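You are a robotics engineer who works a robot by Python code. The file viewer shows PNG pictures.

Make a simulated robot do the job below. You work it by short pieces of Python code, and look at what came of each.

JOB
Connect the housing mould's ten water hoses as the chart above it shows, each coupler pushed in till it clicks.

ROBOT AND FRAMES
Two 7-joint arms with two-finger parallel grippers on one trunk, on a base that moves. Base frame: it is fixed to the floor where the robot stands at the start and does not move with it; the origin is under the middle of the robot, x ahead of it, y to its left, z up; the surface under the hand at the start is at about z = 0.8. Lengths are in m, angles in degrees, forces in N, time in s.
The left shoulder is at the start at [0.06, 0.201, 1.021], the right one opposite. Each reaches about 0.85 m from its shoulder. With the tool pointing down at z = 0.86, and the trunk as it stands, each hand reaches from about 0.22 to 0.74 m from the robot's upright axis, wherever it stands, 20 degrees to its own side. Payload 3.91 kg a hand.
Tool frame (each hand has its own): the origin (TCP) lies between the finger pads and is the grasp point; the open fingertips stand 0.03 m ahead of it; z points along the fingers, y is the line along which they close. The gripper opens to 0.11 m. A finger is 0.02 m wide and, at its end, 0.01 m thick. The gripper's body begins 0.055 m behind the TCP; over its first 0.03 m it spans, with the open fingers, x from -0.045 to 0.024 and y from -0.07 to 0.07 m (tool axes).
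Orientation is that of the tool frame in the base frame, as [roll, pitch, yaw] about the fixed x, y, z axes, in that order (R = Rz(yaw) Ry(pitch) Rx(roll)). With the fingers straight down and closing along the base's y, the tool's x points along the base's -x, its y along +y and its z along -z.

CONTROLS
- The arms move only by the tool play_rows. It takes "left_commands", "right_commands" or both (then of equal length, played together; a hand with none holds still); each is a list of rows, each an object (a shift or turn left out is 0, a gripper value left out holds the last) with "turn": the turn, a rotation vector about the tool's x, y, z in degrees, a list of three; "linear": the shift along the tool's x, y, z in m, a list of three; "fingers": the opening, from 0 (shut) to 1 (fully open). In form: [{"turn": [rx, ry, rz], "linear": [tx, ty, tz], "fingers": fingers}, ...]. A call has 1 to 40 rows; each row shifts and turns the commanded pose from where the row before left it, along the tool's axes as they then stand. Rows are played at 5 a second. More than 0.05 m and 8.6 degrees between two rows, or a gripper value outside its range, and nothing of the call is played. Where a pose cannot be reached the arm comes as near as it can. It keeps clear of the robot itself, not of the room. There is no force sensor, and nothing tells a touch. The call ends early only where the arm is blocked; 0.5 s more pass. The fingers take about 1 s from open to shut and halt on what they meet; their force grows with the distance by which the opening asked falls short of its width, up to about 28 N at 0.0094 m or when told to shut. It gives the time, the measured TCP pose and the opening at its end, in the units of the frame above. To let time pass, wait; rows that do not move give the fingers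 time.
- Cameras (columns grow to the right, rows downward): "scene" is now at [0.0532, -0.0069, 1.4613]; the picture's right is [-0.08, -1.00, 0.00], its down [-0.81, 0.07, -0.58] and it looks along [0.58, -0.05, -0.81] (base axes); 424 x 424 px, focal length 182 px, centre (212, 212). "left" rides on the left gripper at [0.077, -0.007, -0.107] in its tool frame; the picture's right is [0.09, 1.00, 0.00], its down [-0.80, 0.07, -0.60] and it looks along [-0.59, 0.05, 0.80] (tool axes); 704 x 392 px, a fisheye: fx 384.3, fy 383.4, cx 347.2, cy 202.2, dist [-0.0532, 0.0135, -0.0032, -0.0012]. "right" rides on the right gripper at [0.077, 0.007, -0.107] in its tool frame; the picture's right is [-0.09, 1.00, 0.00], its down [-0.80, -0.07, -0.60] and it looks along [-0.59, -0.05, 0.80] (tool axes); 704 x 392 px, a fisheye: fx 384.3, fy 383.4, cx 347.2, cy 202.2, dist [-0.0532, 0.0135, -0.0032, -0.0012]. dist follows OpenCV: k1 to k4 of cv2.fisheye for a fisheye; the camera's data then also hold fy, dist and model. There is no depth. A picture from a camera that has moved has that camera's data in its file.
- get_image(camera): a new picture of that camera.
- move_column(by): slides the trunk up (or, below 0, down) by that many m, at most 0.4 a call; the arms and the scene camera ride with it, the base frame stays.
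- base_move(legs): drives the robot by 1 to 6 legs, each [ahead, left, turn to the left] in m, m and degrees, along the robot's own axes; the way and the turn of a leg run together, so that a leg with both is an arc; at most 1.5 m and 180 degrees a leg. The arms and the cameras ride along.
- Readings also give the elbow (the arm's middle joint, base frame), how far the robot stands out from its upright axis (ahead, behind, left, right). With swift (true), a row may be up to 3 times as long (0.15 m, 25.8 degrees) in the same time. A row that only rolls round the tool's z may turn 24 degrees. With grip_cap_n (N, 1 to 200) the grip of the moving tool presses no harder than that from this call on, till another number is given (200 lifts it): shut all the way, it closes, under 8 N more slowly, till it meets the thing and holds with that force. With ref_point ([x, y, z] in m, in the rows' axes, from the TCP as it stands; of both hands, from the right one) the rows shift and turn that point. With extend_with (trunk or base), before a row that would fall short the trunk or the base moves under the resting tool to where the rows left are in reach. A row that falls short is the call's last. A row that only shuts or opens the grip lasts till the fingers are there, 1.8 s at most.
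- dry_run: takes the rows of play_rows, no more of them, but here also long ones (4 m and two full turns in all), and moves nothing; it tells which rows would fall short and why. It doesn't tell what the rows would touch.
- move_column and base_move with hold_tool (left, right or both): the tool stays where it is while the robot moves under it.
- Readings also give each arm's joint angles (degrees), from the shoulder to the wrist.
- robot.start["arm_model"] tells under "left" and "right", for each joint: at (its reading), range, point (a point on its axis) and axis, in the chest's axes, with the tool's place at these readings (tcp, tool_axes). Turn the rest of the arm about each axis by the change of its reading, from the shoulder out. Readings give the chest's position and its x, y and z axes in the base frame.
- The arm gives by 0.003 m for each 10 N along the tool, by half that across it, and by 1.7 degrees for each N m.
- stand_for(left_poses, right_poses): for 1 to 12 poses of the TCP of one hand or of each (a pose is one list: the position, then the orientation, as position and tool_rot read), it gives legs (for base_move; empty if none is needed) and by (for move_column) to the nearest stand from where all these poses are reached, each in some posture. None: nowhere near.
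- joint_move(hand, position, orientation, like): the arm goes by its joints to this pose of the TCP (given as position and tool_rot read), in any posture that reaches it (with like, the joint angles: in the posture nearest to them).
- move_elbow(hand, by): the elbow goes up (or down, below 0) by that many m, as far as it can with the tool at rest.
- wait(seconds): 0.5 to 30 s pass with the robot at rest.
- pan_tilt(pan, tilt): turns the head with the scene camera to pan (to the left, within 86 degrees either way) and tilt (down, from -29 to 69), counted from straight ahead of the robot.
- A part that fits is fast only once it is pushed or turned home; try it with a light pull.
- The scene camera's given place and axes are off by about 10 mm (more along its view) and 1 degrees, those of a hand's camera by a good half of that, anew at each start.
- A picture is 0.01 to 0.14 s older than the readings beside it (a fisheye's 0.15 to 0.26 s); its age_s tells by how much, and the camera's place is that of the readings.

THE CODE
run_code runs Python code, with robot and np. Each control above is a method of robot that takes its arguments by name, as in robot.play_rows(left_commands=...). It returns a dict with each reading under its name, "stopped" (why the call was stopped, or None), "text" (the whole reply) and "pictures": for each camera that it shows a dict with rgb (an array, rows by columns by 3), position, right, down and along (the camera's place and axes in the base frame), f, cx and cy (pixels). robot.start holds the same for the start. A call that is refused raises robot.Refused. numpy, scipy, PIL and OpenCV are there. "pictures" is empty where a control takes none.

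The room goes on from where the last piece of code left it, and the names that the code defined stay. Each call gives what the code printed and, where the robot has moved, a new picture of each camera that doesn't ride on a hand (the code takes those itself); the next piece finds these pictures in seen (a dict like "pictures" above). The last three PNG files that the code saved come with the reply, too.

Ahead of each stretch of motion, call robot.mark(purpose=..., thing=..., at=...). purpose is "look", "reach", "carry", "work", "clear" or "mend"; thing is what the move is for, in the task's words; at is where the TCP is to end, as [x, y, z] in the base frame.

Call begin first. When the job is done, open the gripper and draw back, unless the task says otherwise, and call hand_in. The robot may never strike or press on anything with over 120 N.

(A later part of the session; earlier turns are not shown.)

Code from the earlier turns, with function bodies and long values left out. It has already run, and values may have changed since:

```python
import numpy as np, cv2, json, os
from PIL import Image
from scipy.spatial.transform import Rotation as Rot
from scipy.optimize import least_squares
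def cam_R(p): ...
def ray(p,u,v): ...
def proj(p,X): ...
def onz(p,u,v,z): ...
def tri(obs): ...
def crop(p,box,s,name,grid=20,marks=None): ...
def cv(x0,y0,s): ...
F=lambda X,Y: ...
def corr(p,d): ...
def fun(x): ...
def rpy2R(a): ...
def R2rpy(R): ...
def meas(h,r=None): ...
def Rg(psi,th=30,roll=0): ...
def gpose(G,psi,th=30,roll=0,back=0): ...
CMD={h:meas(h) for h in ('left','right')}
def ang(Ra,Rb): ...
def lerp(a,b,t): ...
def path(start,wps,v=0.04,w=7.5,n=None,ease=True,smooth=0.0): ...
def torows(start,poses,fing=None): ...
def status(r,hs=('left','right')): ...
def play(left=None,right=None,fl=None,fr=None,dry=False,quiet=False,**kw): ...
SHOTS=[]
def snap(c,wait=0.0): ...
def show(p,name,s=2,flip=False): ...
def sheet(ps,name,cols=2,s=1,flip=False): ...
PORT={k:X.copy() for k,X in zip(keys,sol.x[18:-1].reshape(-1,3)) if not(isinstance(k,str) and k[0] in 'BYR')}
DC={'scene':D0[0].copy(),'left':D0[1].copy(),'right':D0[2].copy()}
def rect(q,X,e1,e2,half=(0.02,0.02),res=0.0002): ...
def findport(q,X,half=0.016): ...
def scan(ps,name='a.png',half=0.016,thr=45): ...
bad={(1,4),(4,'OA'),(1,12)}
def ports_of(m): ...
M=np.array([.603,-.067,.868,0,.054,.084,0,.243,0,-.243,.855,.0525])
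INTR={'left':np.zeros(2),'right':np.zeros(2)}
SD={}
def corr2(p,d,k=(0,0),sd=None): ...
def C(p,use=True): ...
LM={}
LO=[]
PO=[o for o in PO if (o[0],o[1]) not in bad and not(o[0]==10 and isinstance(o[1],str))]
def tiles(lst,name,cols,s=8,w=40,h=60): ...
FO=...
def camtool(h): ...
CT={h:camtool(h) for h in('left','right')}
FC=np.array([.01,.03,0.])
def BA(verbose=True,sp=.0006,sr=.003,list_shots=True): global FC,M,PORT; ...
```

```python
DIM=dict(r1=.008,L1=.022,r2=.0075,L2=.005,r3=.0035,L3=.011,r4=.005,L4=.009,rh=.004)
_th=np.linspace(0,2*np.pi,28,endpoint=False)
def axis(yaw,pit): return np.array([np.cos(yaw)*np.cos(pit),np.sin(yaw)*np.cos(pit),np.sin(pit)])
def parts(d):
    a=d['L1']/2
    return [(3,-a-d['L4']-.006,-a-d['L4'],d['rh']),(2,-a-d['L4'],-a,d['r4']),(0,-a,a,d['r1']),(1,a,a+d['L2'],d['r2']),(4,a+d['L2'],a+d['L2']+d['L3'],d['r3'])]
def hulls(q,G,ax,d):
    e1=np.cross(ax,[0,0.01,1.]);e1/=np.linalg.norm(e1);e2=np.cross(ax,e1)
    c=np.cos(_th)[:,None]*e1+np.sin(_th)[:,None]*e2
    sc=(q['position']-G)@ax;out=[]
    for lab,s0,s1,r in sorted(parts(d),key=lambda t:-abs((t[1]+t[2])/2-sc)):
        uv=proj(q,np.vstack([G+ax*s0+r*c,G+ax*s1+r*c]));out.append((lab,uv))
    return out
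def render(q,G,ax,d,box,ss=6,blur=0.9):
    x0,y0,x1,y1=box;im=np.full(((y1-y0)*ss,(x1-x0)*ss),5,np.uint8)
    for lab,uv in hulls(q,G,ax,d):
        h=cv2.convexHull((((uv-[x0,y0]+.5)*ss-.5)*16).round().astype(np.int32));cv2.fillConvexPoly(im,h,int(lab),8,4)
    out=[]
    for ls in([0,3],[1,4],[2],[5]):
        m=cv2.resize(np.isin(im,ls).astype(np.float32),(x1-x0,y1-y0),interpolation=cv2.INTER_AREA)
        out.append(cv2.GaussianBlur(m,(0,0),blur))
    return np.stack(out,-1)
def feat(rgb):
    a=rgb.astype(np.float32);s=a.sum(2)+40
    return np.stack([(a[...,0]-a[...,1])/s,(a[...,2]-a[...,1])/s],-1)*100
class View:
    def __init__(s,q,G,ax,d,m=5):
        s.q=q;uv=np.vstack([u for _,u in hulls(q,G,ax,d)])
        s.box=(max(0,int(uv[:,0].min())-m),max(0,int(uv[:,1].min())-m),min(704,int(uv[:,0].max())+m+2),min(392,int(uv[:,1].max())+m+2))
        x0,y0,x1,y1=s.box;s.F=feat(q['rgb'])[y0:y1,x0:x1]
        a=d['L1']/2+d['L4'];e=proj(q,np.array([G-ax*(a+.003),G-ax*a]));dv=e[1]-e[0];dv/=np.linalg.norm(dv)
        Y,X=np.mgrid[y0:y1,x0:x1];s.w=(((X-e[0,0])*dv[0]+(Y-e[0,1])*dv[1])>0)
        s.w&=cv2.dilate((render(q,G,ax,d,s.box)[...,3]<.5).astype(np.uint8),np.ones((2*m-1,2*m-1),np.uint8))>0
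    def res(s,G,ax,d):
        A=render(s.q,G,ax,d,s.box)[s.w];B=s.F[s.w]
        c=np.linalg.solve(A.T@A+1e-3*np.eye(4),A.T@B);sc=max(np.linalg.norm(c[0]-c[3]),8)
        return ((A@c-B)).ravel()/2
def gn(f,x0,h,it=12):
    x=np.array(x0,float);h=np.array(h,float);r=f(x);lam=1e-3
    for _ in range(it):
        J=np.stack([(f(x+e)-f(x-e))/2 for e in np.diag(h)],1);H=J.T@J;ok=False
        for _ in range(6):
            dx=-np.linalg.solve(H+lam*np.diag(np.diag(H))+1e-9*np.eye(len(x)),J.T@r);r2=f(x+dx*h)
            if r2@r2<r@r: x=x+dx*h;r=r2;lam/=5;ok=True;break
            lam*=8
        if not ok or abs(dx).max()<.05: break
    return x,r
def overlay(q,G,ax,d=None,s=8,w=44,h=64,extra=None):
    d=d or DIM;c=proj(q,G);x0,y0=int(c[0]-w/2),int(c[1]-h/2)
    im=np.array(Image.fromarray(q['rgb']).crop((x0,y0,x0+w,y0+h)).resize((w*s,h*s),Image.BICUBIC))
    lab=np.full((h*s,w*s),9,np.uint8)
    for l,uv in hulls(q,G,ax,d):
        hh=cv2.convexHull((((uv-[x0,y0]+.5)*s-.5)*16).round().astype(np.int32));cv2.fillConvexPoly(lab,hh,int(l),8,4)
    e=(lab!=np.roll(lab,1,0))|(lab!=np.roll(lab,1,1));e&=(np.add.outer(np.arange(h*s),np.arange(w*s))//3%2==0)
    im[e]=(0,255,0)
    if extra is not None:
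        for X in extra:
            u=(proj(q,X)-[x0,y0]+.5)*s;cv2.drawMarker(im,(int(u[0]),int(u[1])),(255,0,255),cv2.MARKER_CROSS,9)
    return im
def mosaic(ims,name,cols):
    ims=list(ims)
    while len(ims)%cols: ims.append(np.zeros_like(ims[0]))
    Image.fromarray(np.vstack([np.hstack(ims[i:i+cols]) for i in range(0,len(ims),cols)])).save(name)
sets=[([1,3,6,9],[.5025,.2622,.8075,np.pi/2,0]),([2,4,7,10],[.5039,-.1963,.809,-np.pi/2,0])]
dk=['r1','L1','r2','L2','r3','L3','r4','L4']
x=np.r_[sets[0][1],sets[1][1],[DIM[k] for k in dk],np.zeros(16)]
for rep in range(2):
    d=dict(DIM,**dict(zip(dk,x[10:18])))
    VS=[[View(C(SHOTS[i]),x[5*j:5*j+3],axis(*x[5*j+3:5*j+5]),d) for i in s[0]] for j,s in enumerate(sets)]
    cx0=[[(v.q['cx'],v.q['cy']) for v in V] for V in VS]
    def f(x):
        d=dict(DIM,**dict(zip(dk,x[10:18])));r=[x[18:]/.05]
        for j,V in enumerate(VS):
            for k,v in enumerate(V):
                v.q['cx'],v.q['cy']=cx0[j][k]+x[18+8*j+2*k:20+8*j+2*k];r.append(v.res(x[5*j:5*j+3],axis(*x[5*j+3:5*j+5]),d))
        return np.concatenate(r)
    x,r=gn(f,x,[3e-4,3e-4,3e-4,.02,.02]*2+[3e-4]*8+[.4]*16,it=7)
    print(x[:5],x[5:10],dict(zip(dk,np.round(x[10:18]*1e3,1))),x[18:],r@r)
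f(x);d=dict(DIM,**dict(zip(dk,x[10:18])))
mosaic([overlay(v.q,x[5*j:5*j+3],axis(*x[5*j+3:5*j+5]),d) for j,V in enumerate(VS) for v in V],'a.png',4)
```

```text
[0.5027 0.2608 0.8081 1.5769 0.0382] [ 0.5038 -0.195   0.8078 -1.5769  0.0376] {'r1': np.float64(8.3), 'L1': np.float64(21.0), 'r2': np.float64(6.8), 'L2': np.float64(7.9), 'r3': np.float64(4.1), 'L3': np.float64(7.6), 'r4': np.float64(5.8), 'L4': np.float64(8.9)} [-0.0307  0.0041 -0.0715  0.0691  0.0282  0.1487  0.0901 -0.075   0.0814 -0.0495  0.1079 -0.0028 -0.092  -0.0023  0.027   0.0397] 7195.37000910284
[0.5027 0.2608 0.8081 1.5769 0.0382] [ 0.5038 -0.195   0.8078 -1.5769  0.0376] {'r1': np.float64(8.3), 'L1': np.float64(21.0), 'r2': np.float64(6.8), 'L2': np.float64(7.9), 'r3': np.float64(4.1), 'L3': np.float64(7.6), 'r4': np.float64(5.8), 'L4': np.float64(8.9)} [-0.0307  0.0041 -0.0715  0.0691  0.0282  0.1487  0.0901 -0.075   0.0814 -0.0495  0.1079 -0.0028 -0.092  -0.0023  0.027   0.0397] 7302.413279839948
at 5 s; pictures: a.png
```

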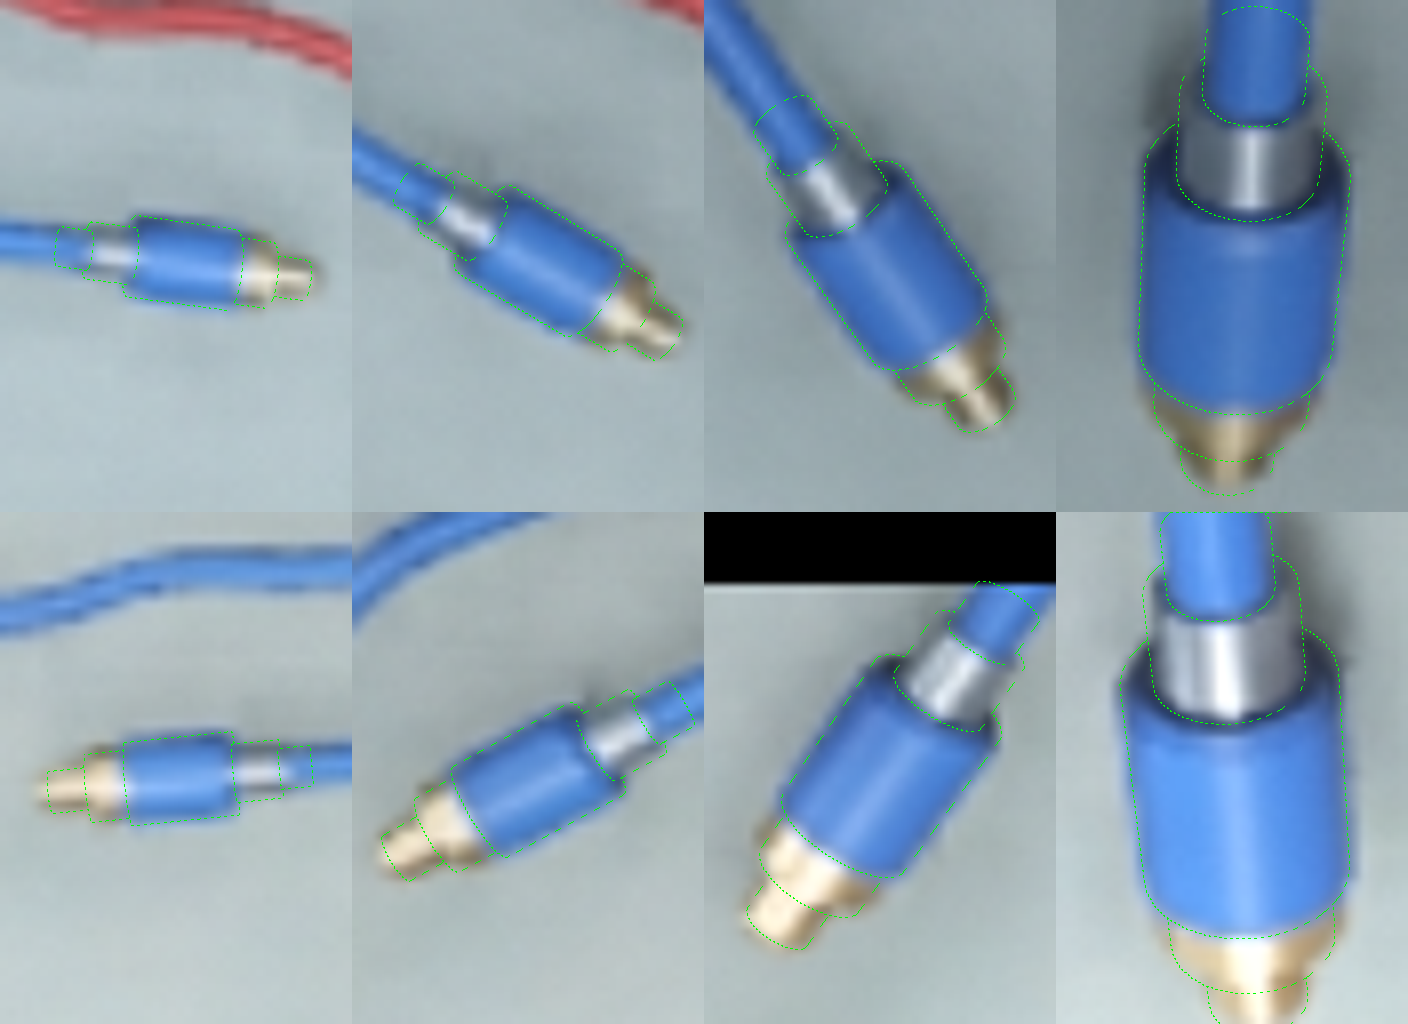

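```python
DIM=dict(r1=.0082,L1=.021,r2=.0074,L2=.0065,r3=.004,L3=.0095,r4=.0056,L4=.009,rh=.004)
FT=np.array([-np.cos(np.radians(30)),0,np.sin(np.radians(30))]);UT=np.array([-.5,0,-np.cos(np.radians(30))])
GT=np.array([.01,0,.03])+.0085*FT+.0062*UT;print(GT)
def QT(p):
    h=p['cam'];q=corr2(CT[h],DC[h],INTR[h]);q['rgb']=p['rgb'];return q
def truetool(p):
    q=C(p);t=QT(p);R=cam_R(q)@cam_R(t).T
    return (q['position']-R@t['position'],R)
for h,i in(('left',9),('right',10)):
    T=truetool(SHOTS[i]);print(h,T[0]-CMD[h][0],np.degrees(Rot.from_matrix(T[1]@CMD[h][1].T).as_rotvec()));CMD[h]=T
GL=gpose([.5027,.2608,.8100],90.3);GR=gpose([.5038,-.195,.8100],-90.3)
play(path(CMD['left'],[GL],v=.03),path(CMD['right'],[GR],v=.03))
a=[snap('left',.35),snap('right')]
sheet(a,'a.png',cols=1,s=2)
for p in a:
    T=truetool(p);h=p['cam'];print(h,(T[0]-CMD[h][0])*1e3,np.degrees(Rot.from_matrix(T[1]@CMD[h][1].T).as_rotvec()))
mosaic([overlay(QT(p),GT-.002*UT,FT,w=80,h=90) for p in a],'b.png',2)
```

```text
[-0.0005  0.      0.0289]
left [ 0.0001 -0.0028  0.0003] [0.0143 0.0441 0.182 ]
right [0.0006 0.0007 0.0016] [-0.2448  0.0352 -0.0707]
left tcp [0.5037 0.2493 0.8364] err_mm [0.9 3.3 1.6] rot_err [ 0.1  0.  -0.2] open 0.046 q [-23.5, 51.6, -24.8, 93.9, -40.4, 51.6, 126.2] elb [0.3013, 0.1736, 1.2524]
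right tcp [ 0.5029 -0.1801  0.8326] err_mm [-1.   0.1 -2.2] rot_err [-0.1  -0.17  0.5 ] open 0.0459 q [-34.3, 57.9, -29.6, 90.6, -29.7, 53.5, 126.0] elb [0.2984, -0.1118, 1.245]
t 6.5 chest [0.0036, -0.0007, 1.0221] stopped None
left [ 0.1023  2.0198 -0.5258] [ 0.0278  0.0185 -0.3024]
right [-0.2004 -0.4779 -2.6047] [-0.0793 -0.0715  0.4607]
at 7 s; pictures: scene, a.png, b.png
```

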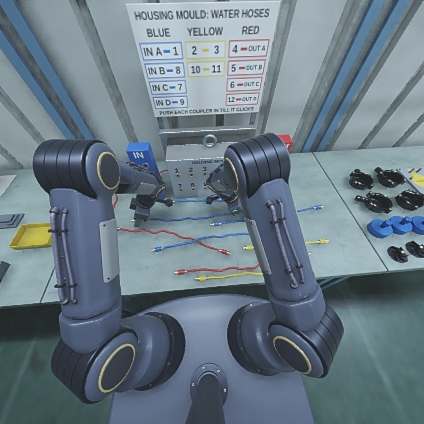

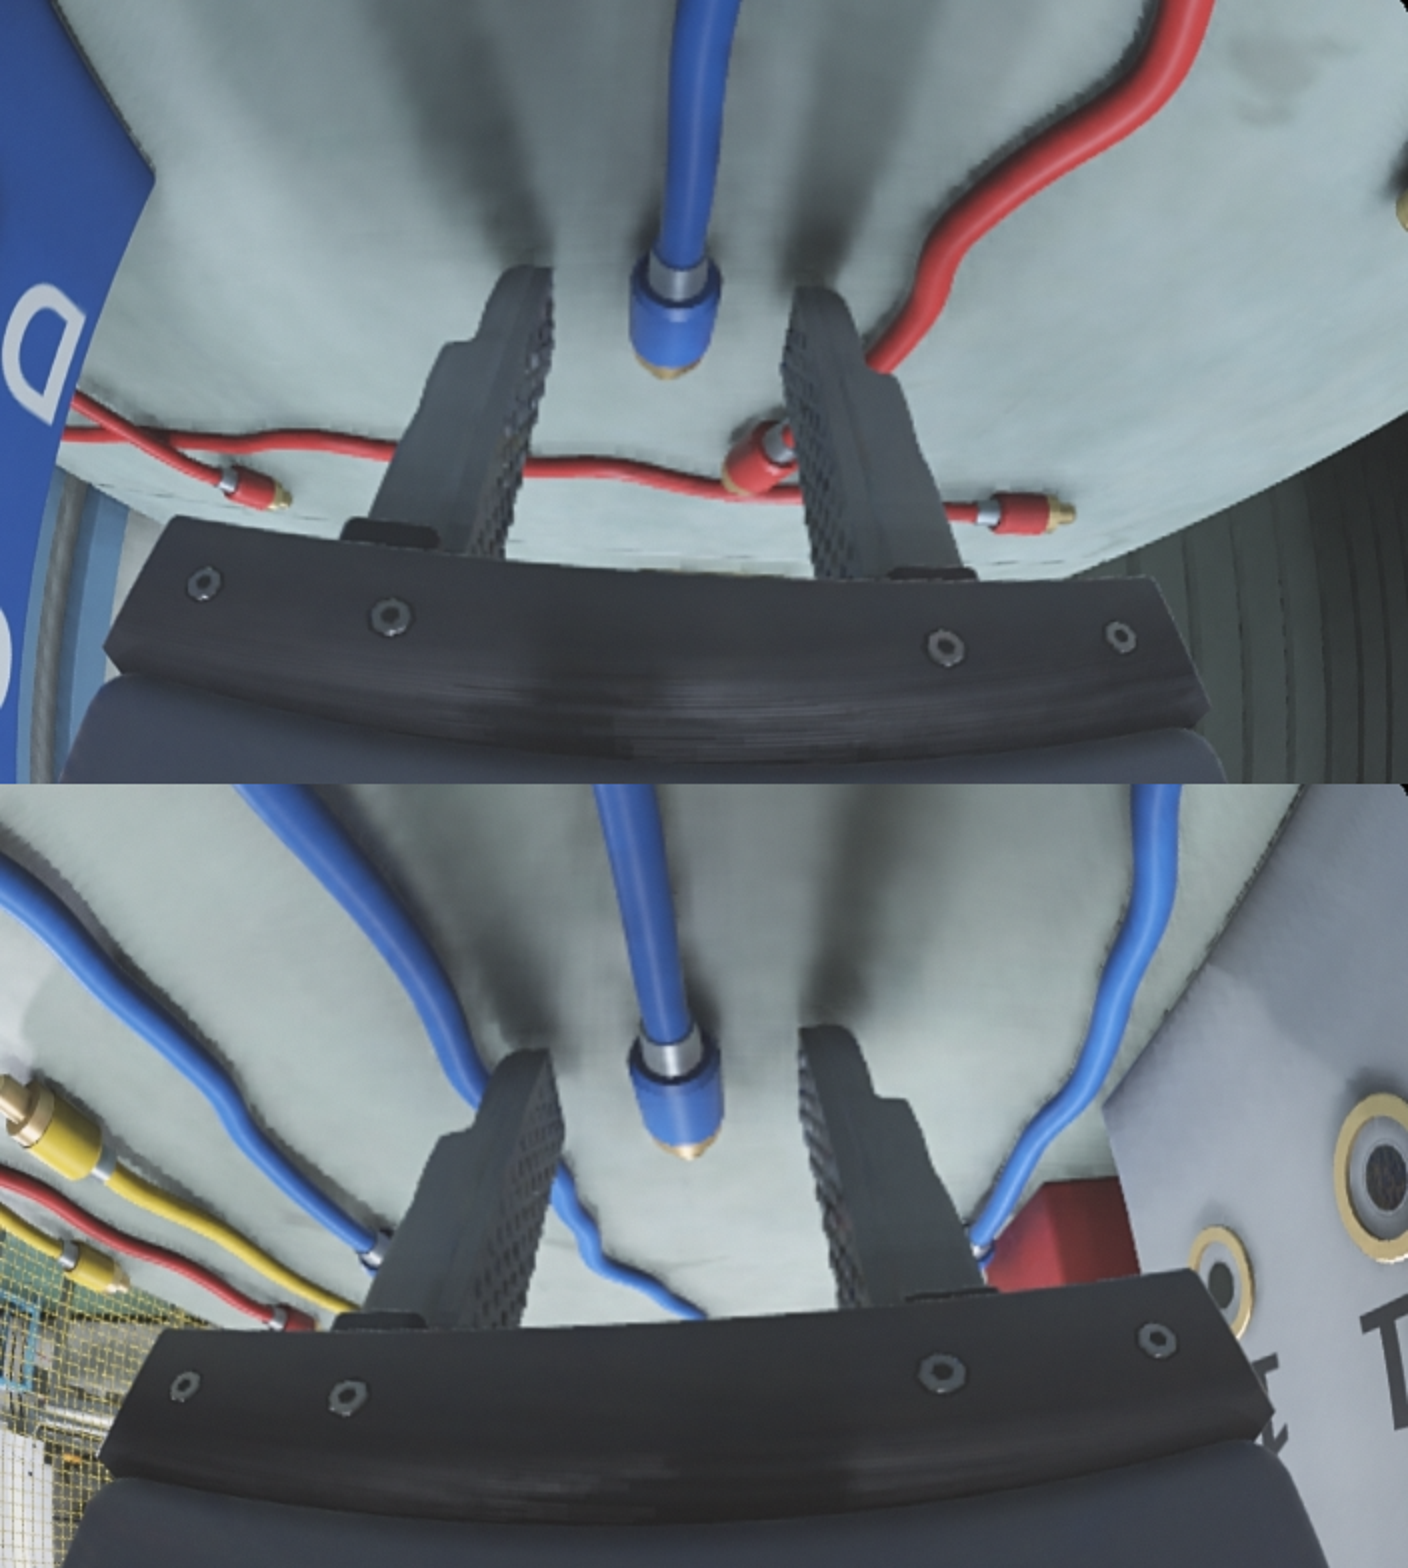

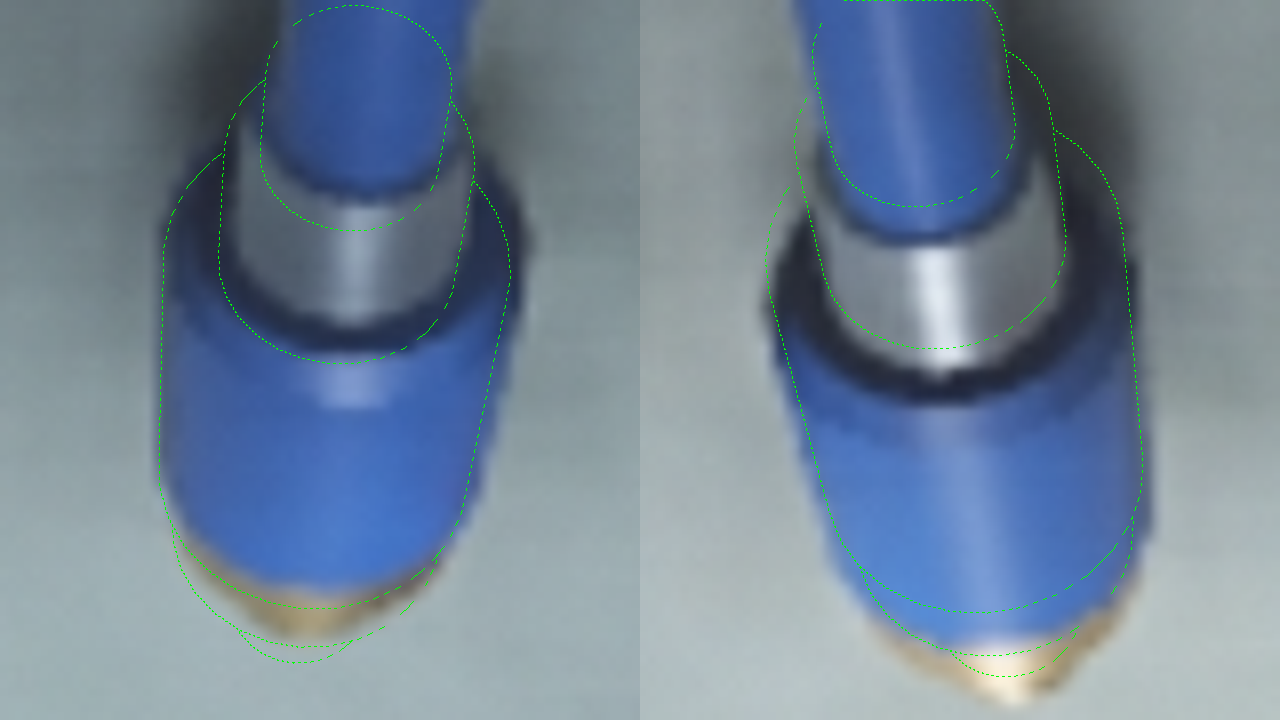

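```python
def shift(T,d): return (T[0]+np.array(d,float),T[1])
play([shift(CMD['left'],[0,-.002,-.002])]*6,[CMD['right']]*6,fl=[.3,0,0,0,0,0],fr=[.3,0,0,0,0,0])
a=[snap('left',.35),snap('right')]
for p in a:
    T=truetool(p);h=p['cam'];print(h,(T[0]-CMD[h][0])*1e3,np.degrees(Rot.from_matrix(T[1]@CMD[h][1].T).as_rotvec()),T[0]+T[1]@GT)
mosaic([overlay(QT(p),GT,FT,w=80,h=100) for p in a],'b.png',2)
```

```text
left tcp [0.5038 0.2465 0.8326] err_mm [ 1.   2.5 -0.2] rot_err [ 0.1   0.09 -0.25] open 0.0153 q [-23.6, 52.1, -24.7, 93.7, -40.2, 51.6, 126.5] elb [0.3041, 0.1732, 1.2533]
right tcp [ 0.5038 -0.1797  0.8338] err_mm [-0.1  0.5 -1. ] rot_err [ 0.4 -0.  -0.1] open 0.0152 q [-34.0, 57.7, -29.4, 90.2, -29.2, 53.8, 125.7] elb [0.2976, -0.1119, 1.2486]
t 8.3 chest [0.0036, -0.0007, 1.0221] stopped None
left [-0.3489  2.8681  0.5186] [ 0.0872  0.1646 -0.2473] [0.5023 0.2617 0.8085]
right [ 0.3214  1.8966 -2.1065] [ 0.4453 -0.0739 -0.1013] [ 0.5041 -0.1929  0.8078]
at 8 s; pictures: scene, b.png
```

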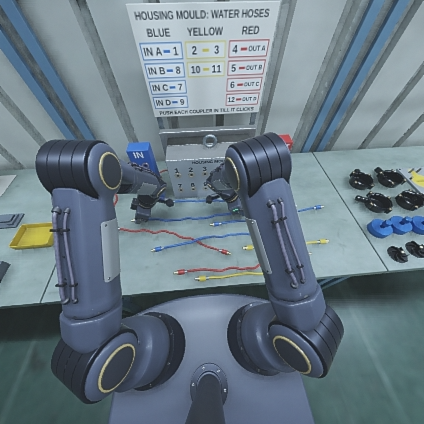

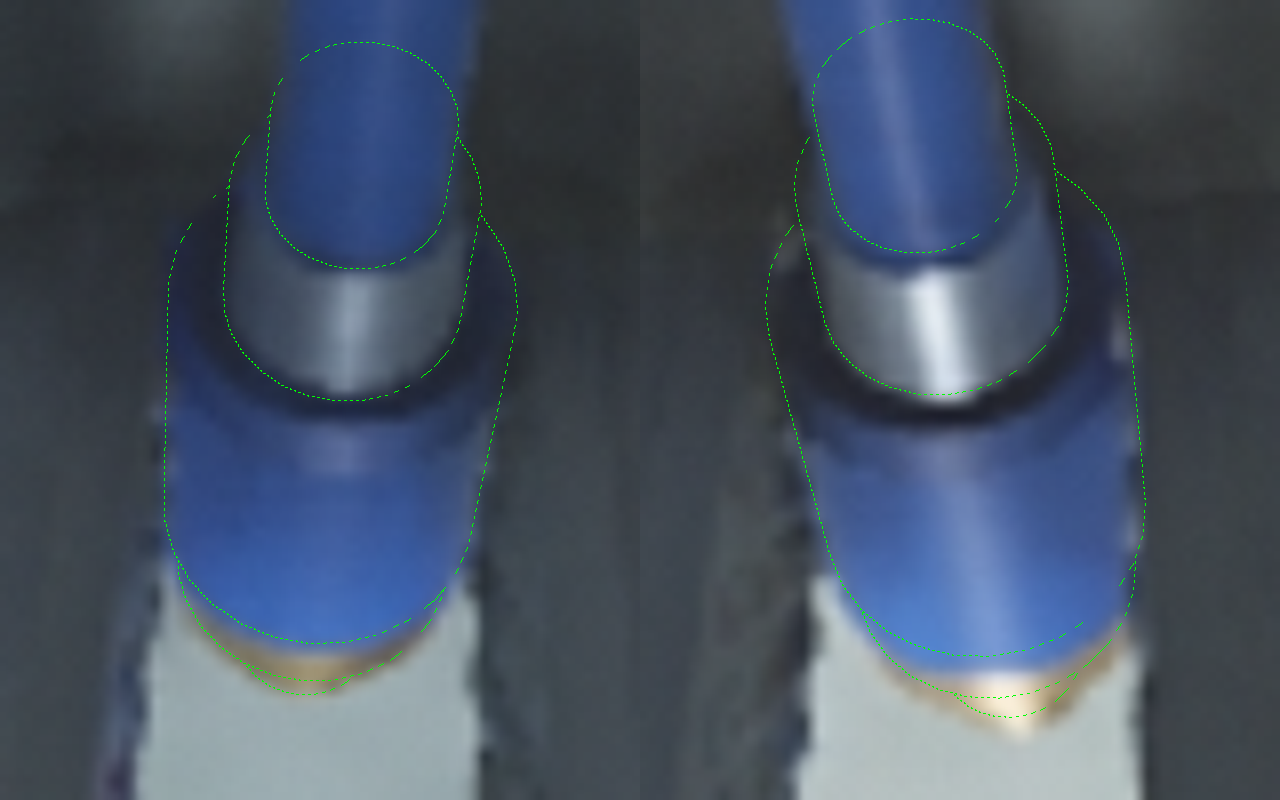

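```python
for h in('left','right'):
    CMD[h]=lerp(meas(h),truetool([p for p in SHOTS if p['cam']==h][-1]),.5)
def gpath(h,wps,**kw):
    """path whose way points are given for the coupler's centre"""
    s=(CMD[h][0]+CMD[h][1]@GT,CMD[h][1])
    ps=path(s,[(np.array(w[0],float),Rg(*w[1:])) for w in wps],**kw)
    return [(p-R@GT,R) for p,R in ps]
def at(port,gap,dy=0,dz=0): return PORT[port]+np.array([-.0265-gap,dy,dz])
robot.mark(purpose='carry',thing='blue hose to IN D and port 9',at=gpose(at('ID',-.0095),0)[0].tolist())
pl=gpath('left',[([.502,.252,.85],82),([.53,.205,.875],25),(at('ID',.03),0)],smooth=1,n=15)
pr=gpath('right',[([.503,-.18,.85],-82),([.50,-.07,.885],-25),([.50,-.036,.875],0)],smooth=1,n=15)
play(pl,pr)
a=[snap('left',.35),snap('right')]
sheet(a,'a.png',cols=1,s=2,flip=True)
mosaic([overlay(QT(p),GT,FT,w=80,h=100) for p in a],'b.png',2)
```

```text
left tcp [0.5392 0.1843 0.8714] err_mm [0.6 0.5 1.3] rot_err [-0.26 -0.3   0.05] open 0.0153 q [-12.4, 35.6, -10.8, 109.5, -69.0, 14.5, 64.7] elb [0.253, 0.2557, 1.2937]
right tcp [ 0.4839 -0.0362  0.9009] err_mm [-1.3 -0.2  1.1] rot_err [-0.35  0.1   0.4 ] open 0.0 q [-42.5, 39.1, -17.4, 111.9, -60.0, 23.0, 79.2] elb [0.2195, -0.1552, 1.3153]
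t 11.8 chest [0.0031, -0.0004, 1.0221] stopped None
at 12 s; pictures: scene, a.png, b.png
```

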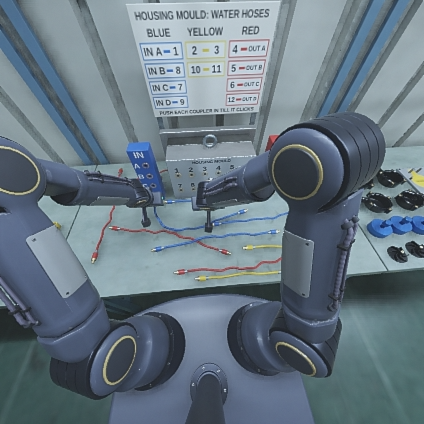

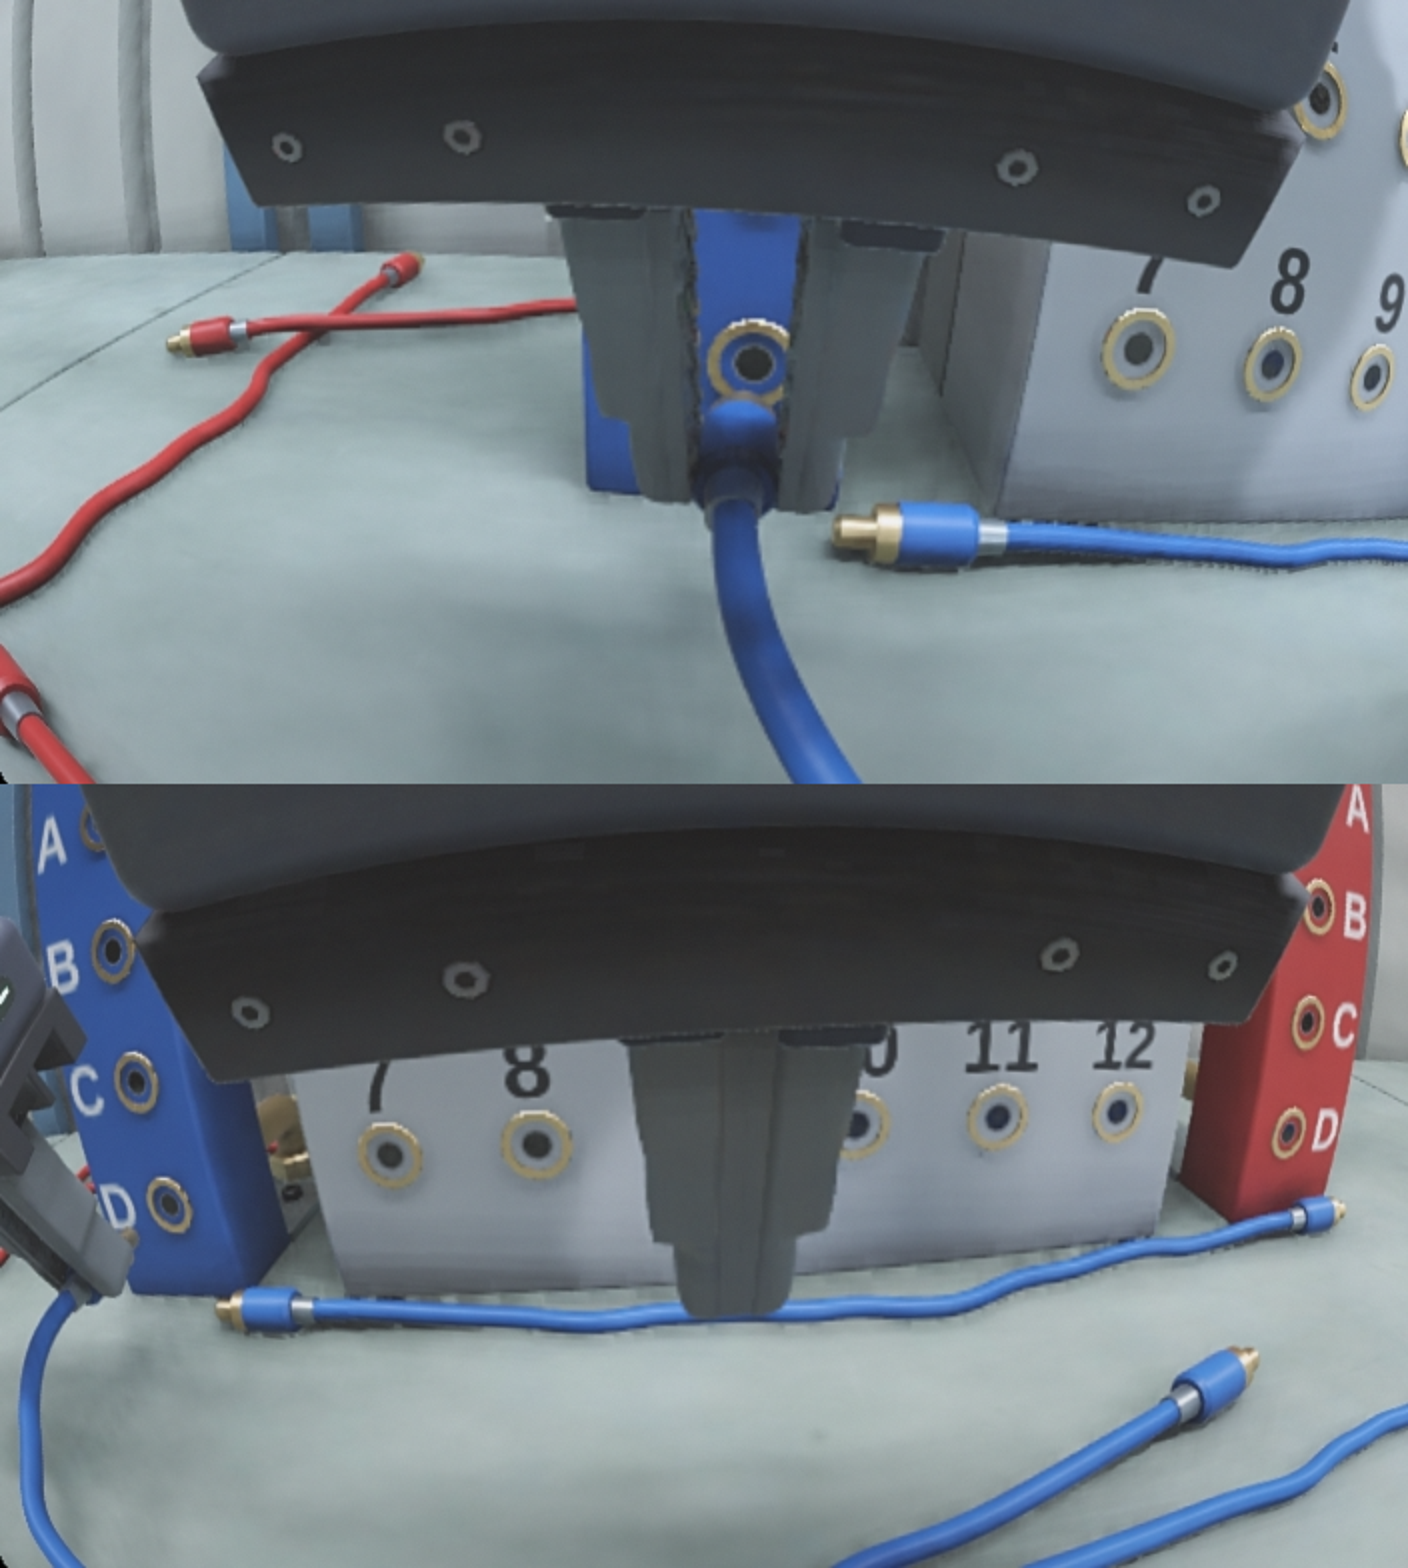

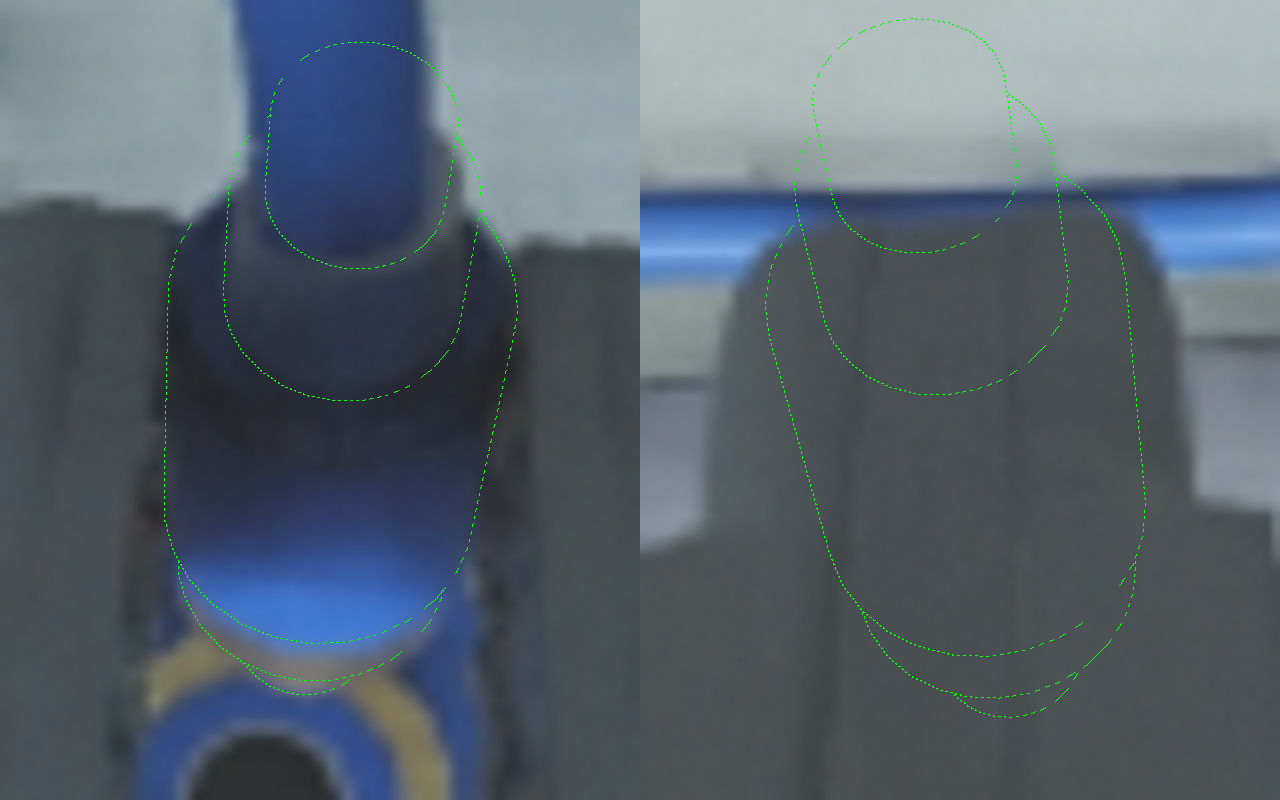

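```python
new=scan(a,name='c.png',half=.013)
print([(o[0],o[1]) for o in new])
crop(a[1],(600,70,704,200),8,'a.png')
crop(seen['scene'],(120,180,280,270),8,'b.png')
```

```text
[(16, 7), (16, 8), (16, 9), (16, 'ID'), (17, 7), (17, 8), (17, 10), (17, 11), (17, 12), (17, 'ID'), (17, 'OD'), (17, 'IC'), (17, 'OC'), (17, 'IB'), (17, 'OB')]
at 12 s; pictures: c.png, a.png, b.png
```

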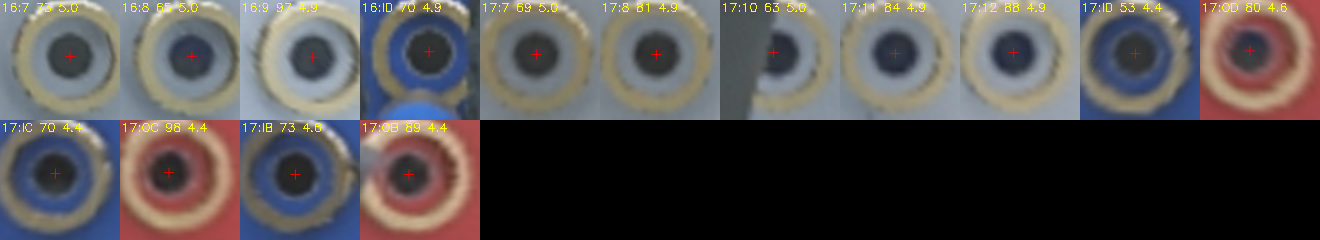

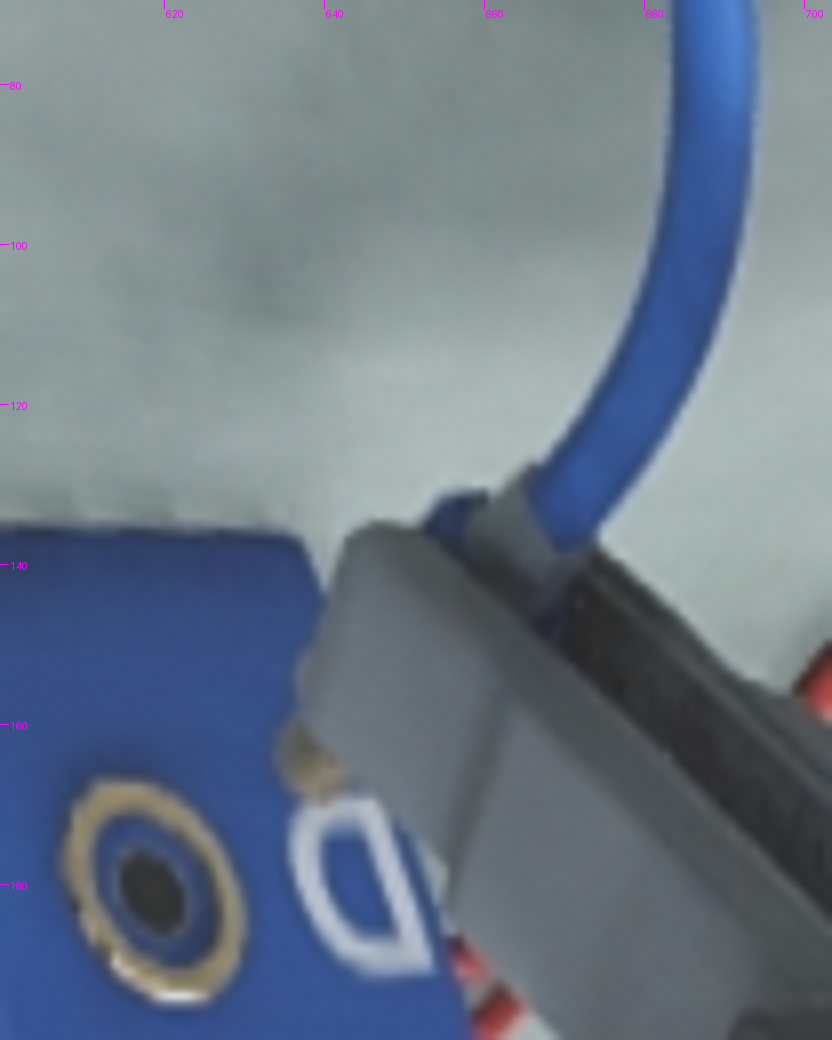

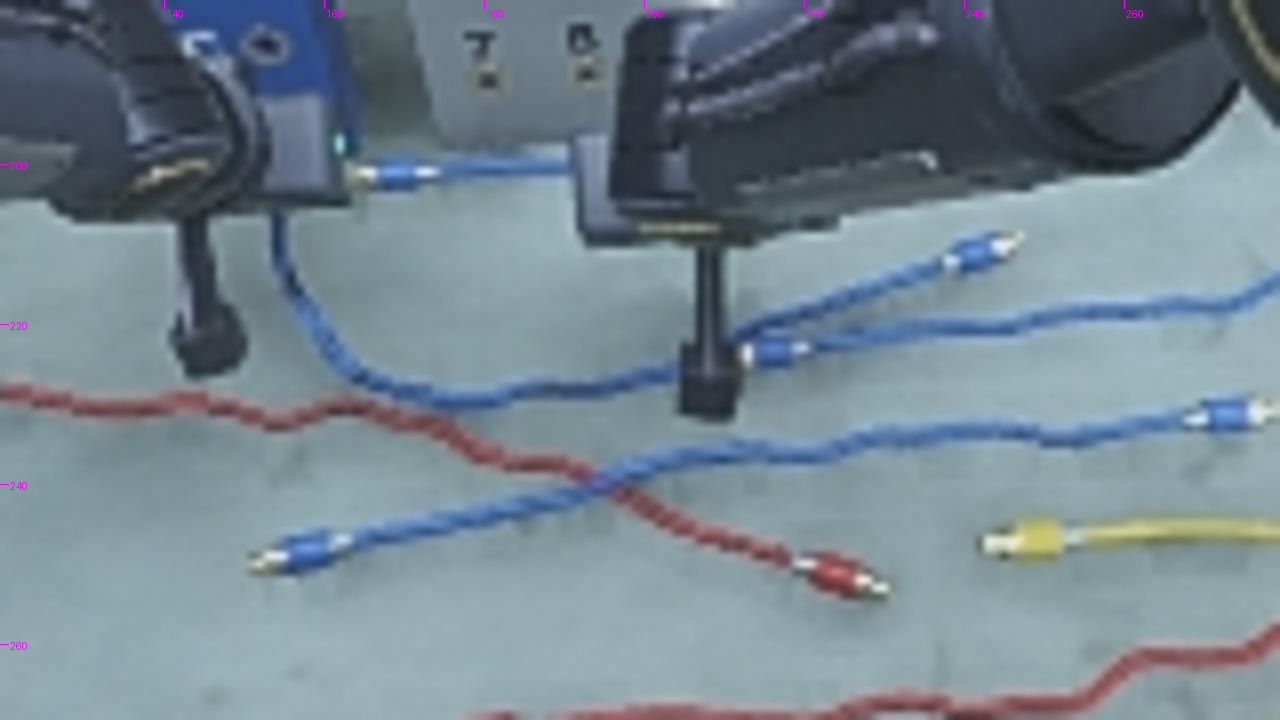

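```python
PO+=[o for o in new if (o[0],o[1]) not in {(17,10)}]
BA()
q=C(a[0]);G=onz(q,704-940/2,392-536/2,.808);print(G)
v=View(q,G,axis(np.pi/2,0),DIM)
x,r=gn(lambda x:v.res([x[0],x[1],.808],axis(x[2],x[3]),DIM),[G[0],G[1],np.pi/2,0],[3e-4,3e-4,.02,.02]);print(x)
G=np.array([x[0],x[1],.808]);ax=axis(x[2],x[3])
e2=np.cross(ax,G-q['position']);e2/=np.linalg.norm(e2)
im,_=rect(q,G,ax,e2,(.034,.012),.00005);im=im.copy()
for s in range(-30,35,1):
    X=int((s/1000+.034)/.00005);cv2.line(im,(X,0),(X,20 if s%5 else 40),(255,0,255),1)
    if s%5==0: cv2.putText(im,str(s),(X-10,55),0,.5,(255,0,255))
for s in range(-10,11,1):
    Y=int((s/1000+.012)/.00005);cv2.line(im,(0,Y),(20 if s%5 else 40,Y),(255,0,255),1)
Image.fromarray(im).save('a.png')
TL=truetool(a[0]);Gw=TL[0]+TL[1]@GT;print(Gw,PORT['ID'])
fc=[TL[0]+TL[1]@np.array([sx*.0094,y,.0297]) for sx in(1,-1) for y in(-.008,-.016)]
mosaic([overlay(C(a[1]),Gw,TL[1]@FT,w=70,h=70,s=10,extra=fc),overlay(C(a[0]),Gw,TL[1]@FT,w=70,h=70,s=10)],'b.png',2)
```

```text
cost 50.696083712588894 279
L [ 0.0036 -0.001   0.0031 -0.0059  0.0095  0.0014] [-0.0006 -0.001 ] sd [0.0003 0.0005 0.0006 0.0019 0.0021 0.0013]
R [ 0.0027  0.0017  0.0085 -0.0025  0.0025 -0.0007] [-0.0001 -0.    ] sd [0.0003 0.0005 0.0006 0.0018 0.0018 0.0012]
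M [ 0.6098 -0.0611  0.8607  0.0014  0.0538  0.0846 -0.      0.2442 -0.0001 -0.244   0.8468  0.0528] sd [0.0004 0.0003 0.0007 0.0015 0.0001 0.0002 0.0003 0.0004 0.0003 0.0004 0.0007 0.0001]
FC [0.0094 0.0296 0.0007] [0.0001 0.0007 0.0001]
finger rms [0.3035 0.6969]
1 left 14 rms 0.09 max 0.22 [-0.39  0.3  -0.35] [ 0.05 -0.09  0.24]
2 right 14 rms 0.09 max 0.17 [ 0.27 -0.14 -1.04] [-0.    0.02 -0.07]
3 left 10 rms 0.03 max 0.06 [-0.16 -0.16 -0.05] [-0.01  0.17 -0.17]
4 right 13 rms 0.07 max 0.20 [-0.86  0.58  0.89] [0.17 0.33 0.94]
6 left 5 rms 0.05 max 0.09 [ 0.72 -0.25  0.26] [ 0.03 -0.15 -0.09]
7 right 7 rms 0.07 max 0.16 [ 0.71 -0.7  -0.23] [-0.17 -0.15 -0.03]
9 left 3 rms 0.12 max 0.18 [ 0.47 -0.24  0.51] [-0.02  0.05 -0.03]
10 right 3 rms 0.06 max 0.07 [-0.66 -0.03  0.82] [-0.09  0.05 -0.04]
16 left 4 rms 0.05 max 0.08 [ 0.08  1.19 -0.37] [-0.09  0.04  0.17]
17 right 10 rms 0.04 max 0.10 [-0.19 -0.38 -0.41] [-0.02  0.02 -0.16]
[0.5919 0.1289 0.808 ]
[ 0.5928  0.13    1.5632 -0.0379]
[0.5545 0.1842 0.8472] [0.6094 0.1831 0.8468]
at 12 s; pictures: a.png, b.png
```

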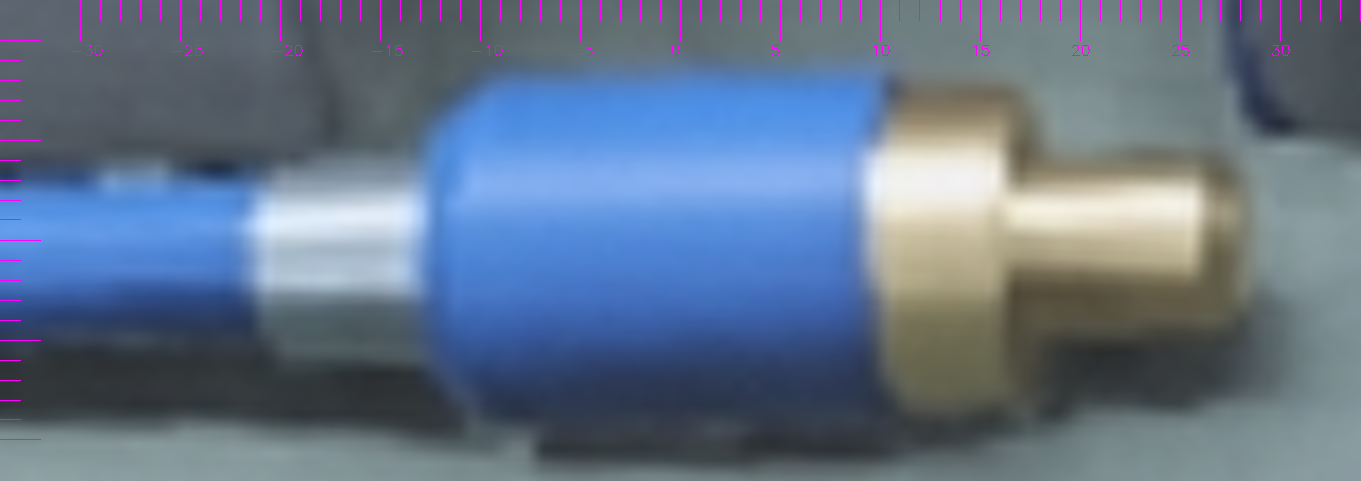

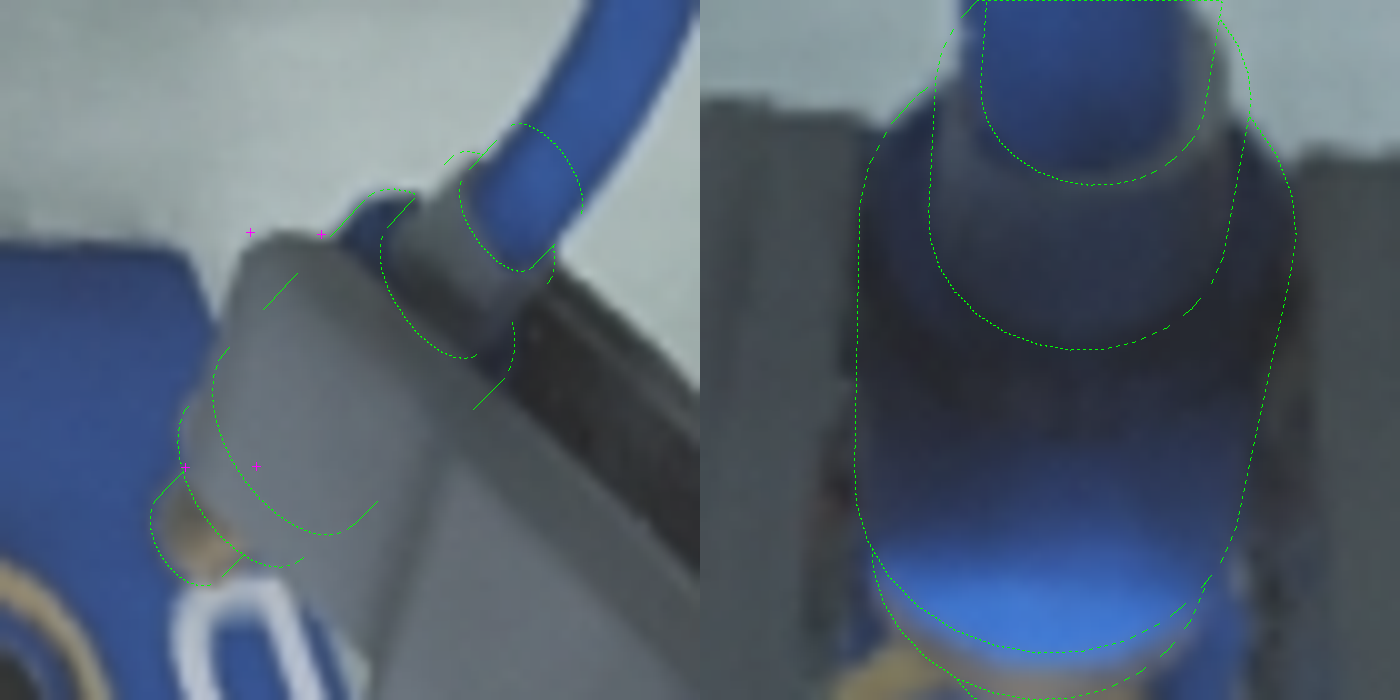

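```python
DIM=dict(r1=.0083,L1=.021,r2=.0077,L2=.0065,r3=.0042,L3=.011,r4=.0053,L4=.0095,rh=.004)
TIP=.0283;SH=.017
def at(port,gap,dy=0,dz=0): return PORT[port]+np.array([-TIP-gap,dy,dz])
USED=set()
def locate(p,name=None,skip=(),verbose=True):
    SD.pop(p['id'],None)
    for rep in range(2):
        o=[x for x in scan([p],name=name,half=.013,thr=30) if x[1] not in USED and x[1] not in skip]
        q=C(p);good=[]
        for x in o:
            im,_=rect(q,PORT[x[1]],[0,-1,0],[0,0,-1],(.013,.013));uv,sc,rad,_=findport(q,PORT[x[1]],.013)
            # the bright band round the hole must be whole
            d=ray(q,*uv);Xc=q['position']+d*(PORT[x[1]][0]-q['position'][0])/d[0]
            ring=proj(q,Xc+.0066*np.stack([0*_th,np.cos(_th),np.sin(_th)],1)).astype(np.float32)
            g=cv2.remap(q['rgb'].max(2).astype(np.float32),ring[None,:,0].copy(),ring[None,:,1].copy(),cv2.INTER_LINEAR)[0]
            c=q['rgb'][int(round(uv[1])),int(round(uv[0]))].max()
            if rad>4.15 and (g.min()-c)>0.45*(np.median(g)-c) and np.linalg.norm(Xc-PORT[x[1]])<.006: good.append(x)
        o=good
        if not o:
            if verbose: print('no ports seen')
            return []
        X=np.array([PORT[x[1]] for x in o]);U=np.array([x[2] for x in o]);h=p['cam']
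        f=lambda sd:np.r_[((proj(corr2(p,DC[h],INTR[h],sd),X)-U)/.15).ravel(),sd/([.0007]*3+[.002]*3)]
        s=least_squares(f,np.zeros(6),loss='soft_l1',f_scale=2,x_scale=1e-3);SD[p['id']]=s.x
    if verbose: print(p['id'],p['cam'],'ports',[x[1] for x in o],'res',np.round(abs(s.fun[:-6]).max()*.15,2),'corr',np.round(s.x[:3]*1e3,2),np.round(np.degrees(s.x[3:]),2))
    return o
HAND={'left':(GT.copy(),FT.copy()),'right':(GT.copy(),FT.copy())}   # coupler centre and axis in the tool frame
def tipstate(p,port):
    T=truetool(p);g,ax=HAND[p['cam']];G=T[0]+T[1]@g;A=T[1]@ax;tip=G+A*TIP;e=tip-PORT[port]
    print(f"{p['cam']} tip - port {port} mm",np.round(e*1e3,2),'yaw %.2f pitch %.2f'%(np.degrees(np.arctan2(A[1],A[0])),np.degrees(np.arcsin(A[2]))))
    return e,G,A
e,_,_=tipstate(a[0],'ID')
robot.mark(purpose='work',thing='blue coupler into IN D',at=gpose(at('ID',-.0113),0)[0].tolist())
play(left=path(CMD['left'],[shift(CMD['left'],[-.005-e[0],-e[1],-e[2]])],v=.012))
a=[snap('left',.35),snap('right')]
for p in a: locate(p)
e,G,A=tipstate(a[0],'ID')
mosaic([overlay(C(a[1]),G,A,w=70,h=90,s=10,extra=[PORT['ID']]),overlay(C(a[0]),G,A,w=70,h=90,s=10,extra=[PORT['ID']])],'b.png',2)
```

```text
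left tip - port ID mm [-26.62   1.26   0.52] yaw 0.22 pitch 0.29
left tcp [0.5622 0.183  0.8709] err_mm [2.  0.5 1.4] rot_err [-0.17 -0.2  -0.1 ] open 0.0153 q [-8.9, 37.7, -6.6, 104.8, -64.9, 17.1, 58.9] elb [0.2636, 0.2643, 1.2843]
t 12.9 chest [0.0033, -0.0004, 1.0221] stopped None
18 left ports [7, 8] res 0.03 corr [-0.79 -1.41  0.16] [-0.05 -0.   -0.06]
19 right ports [7, 8, 11, 12, 'ID', 'OD', 'IC', 'OC', 'IB', 'OB'] res 0.12 corr [ 0.01 -0.43 -0.74] [-0.01 -0.05 -0.16]
left tip - port ID mm [-5.94 -1.45 -0.03] yaw -0.19 pitch 0.12
at 13 s; pictures: scene, b.png
```

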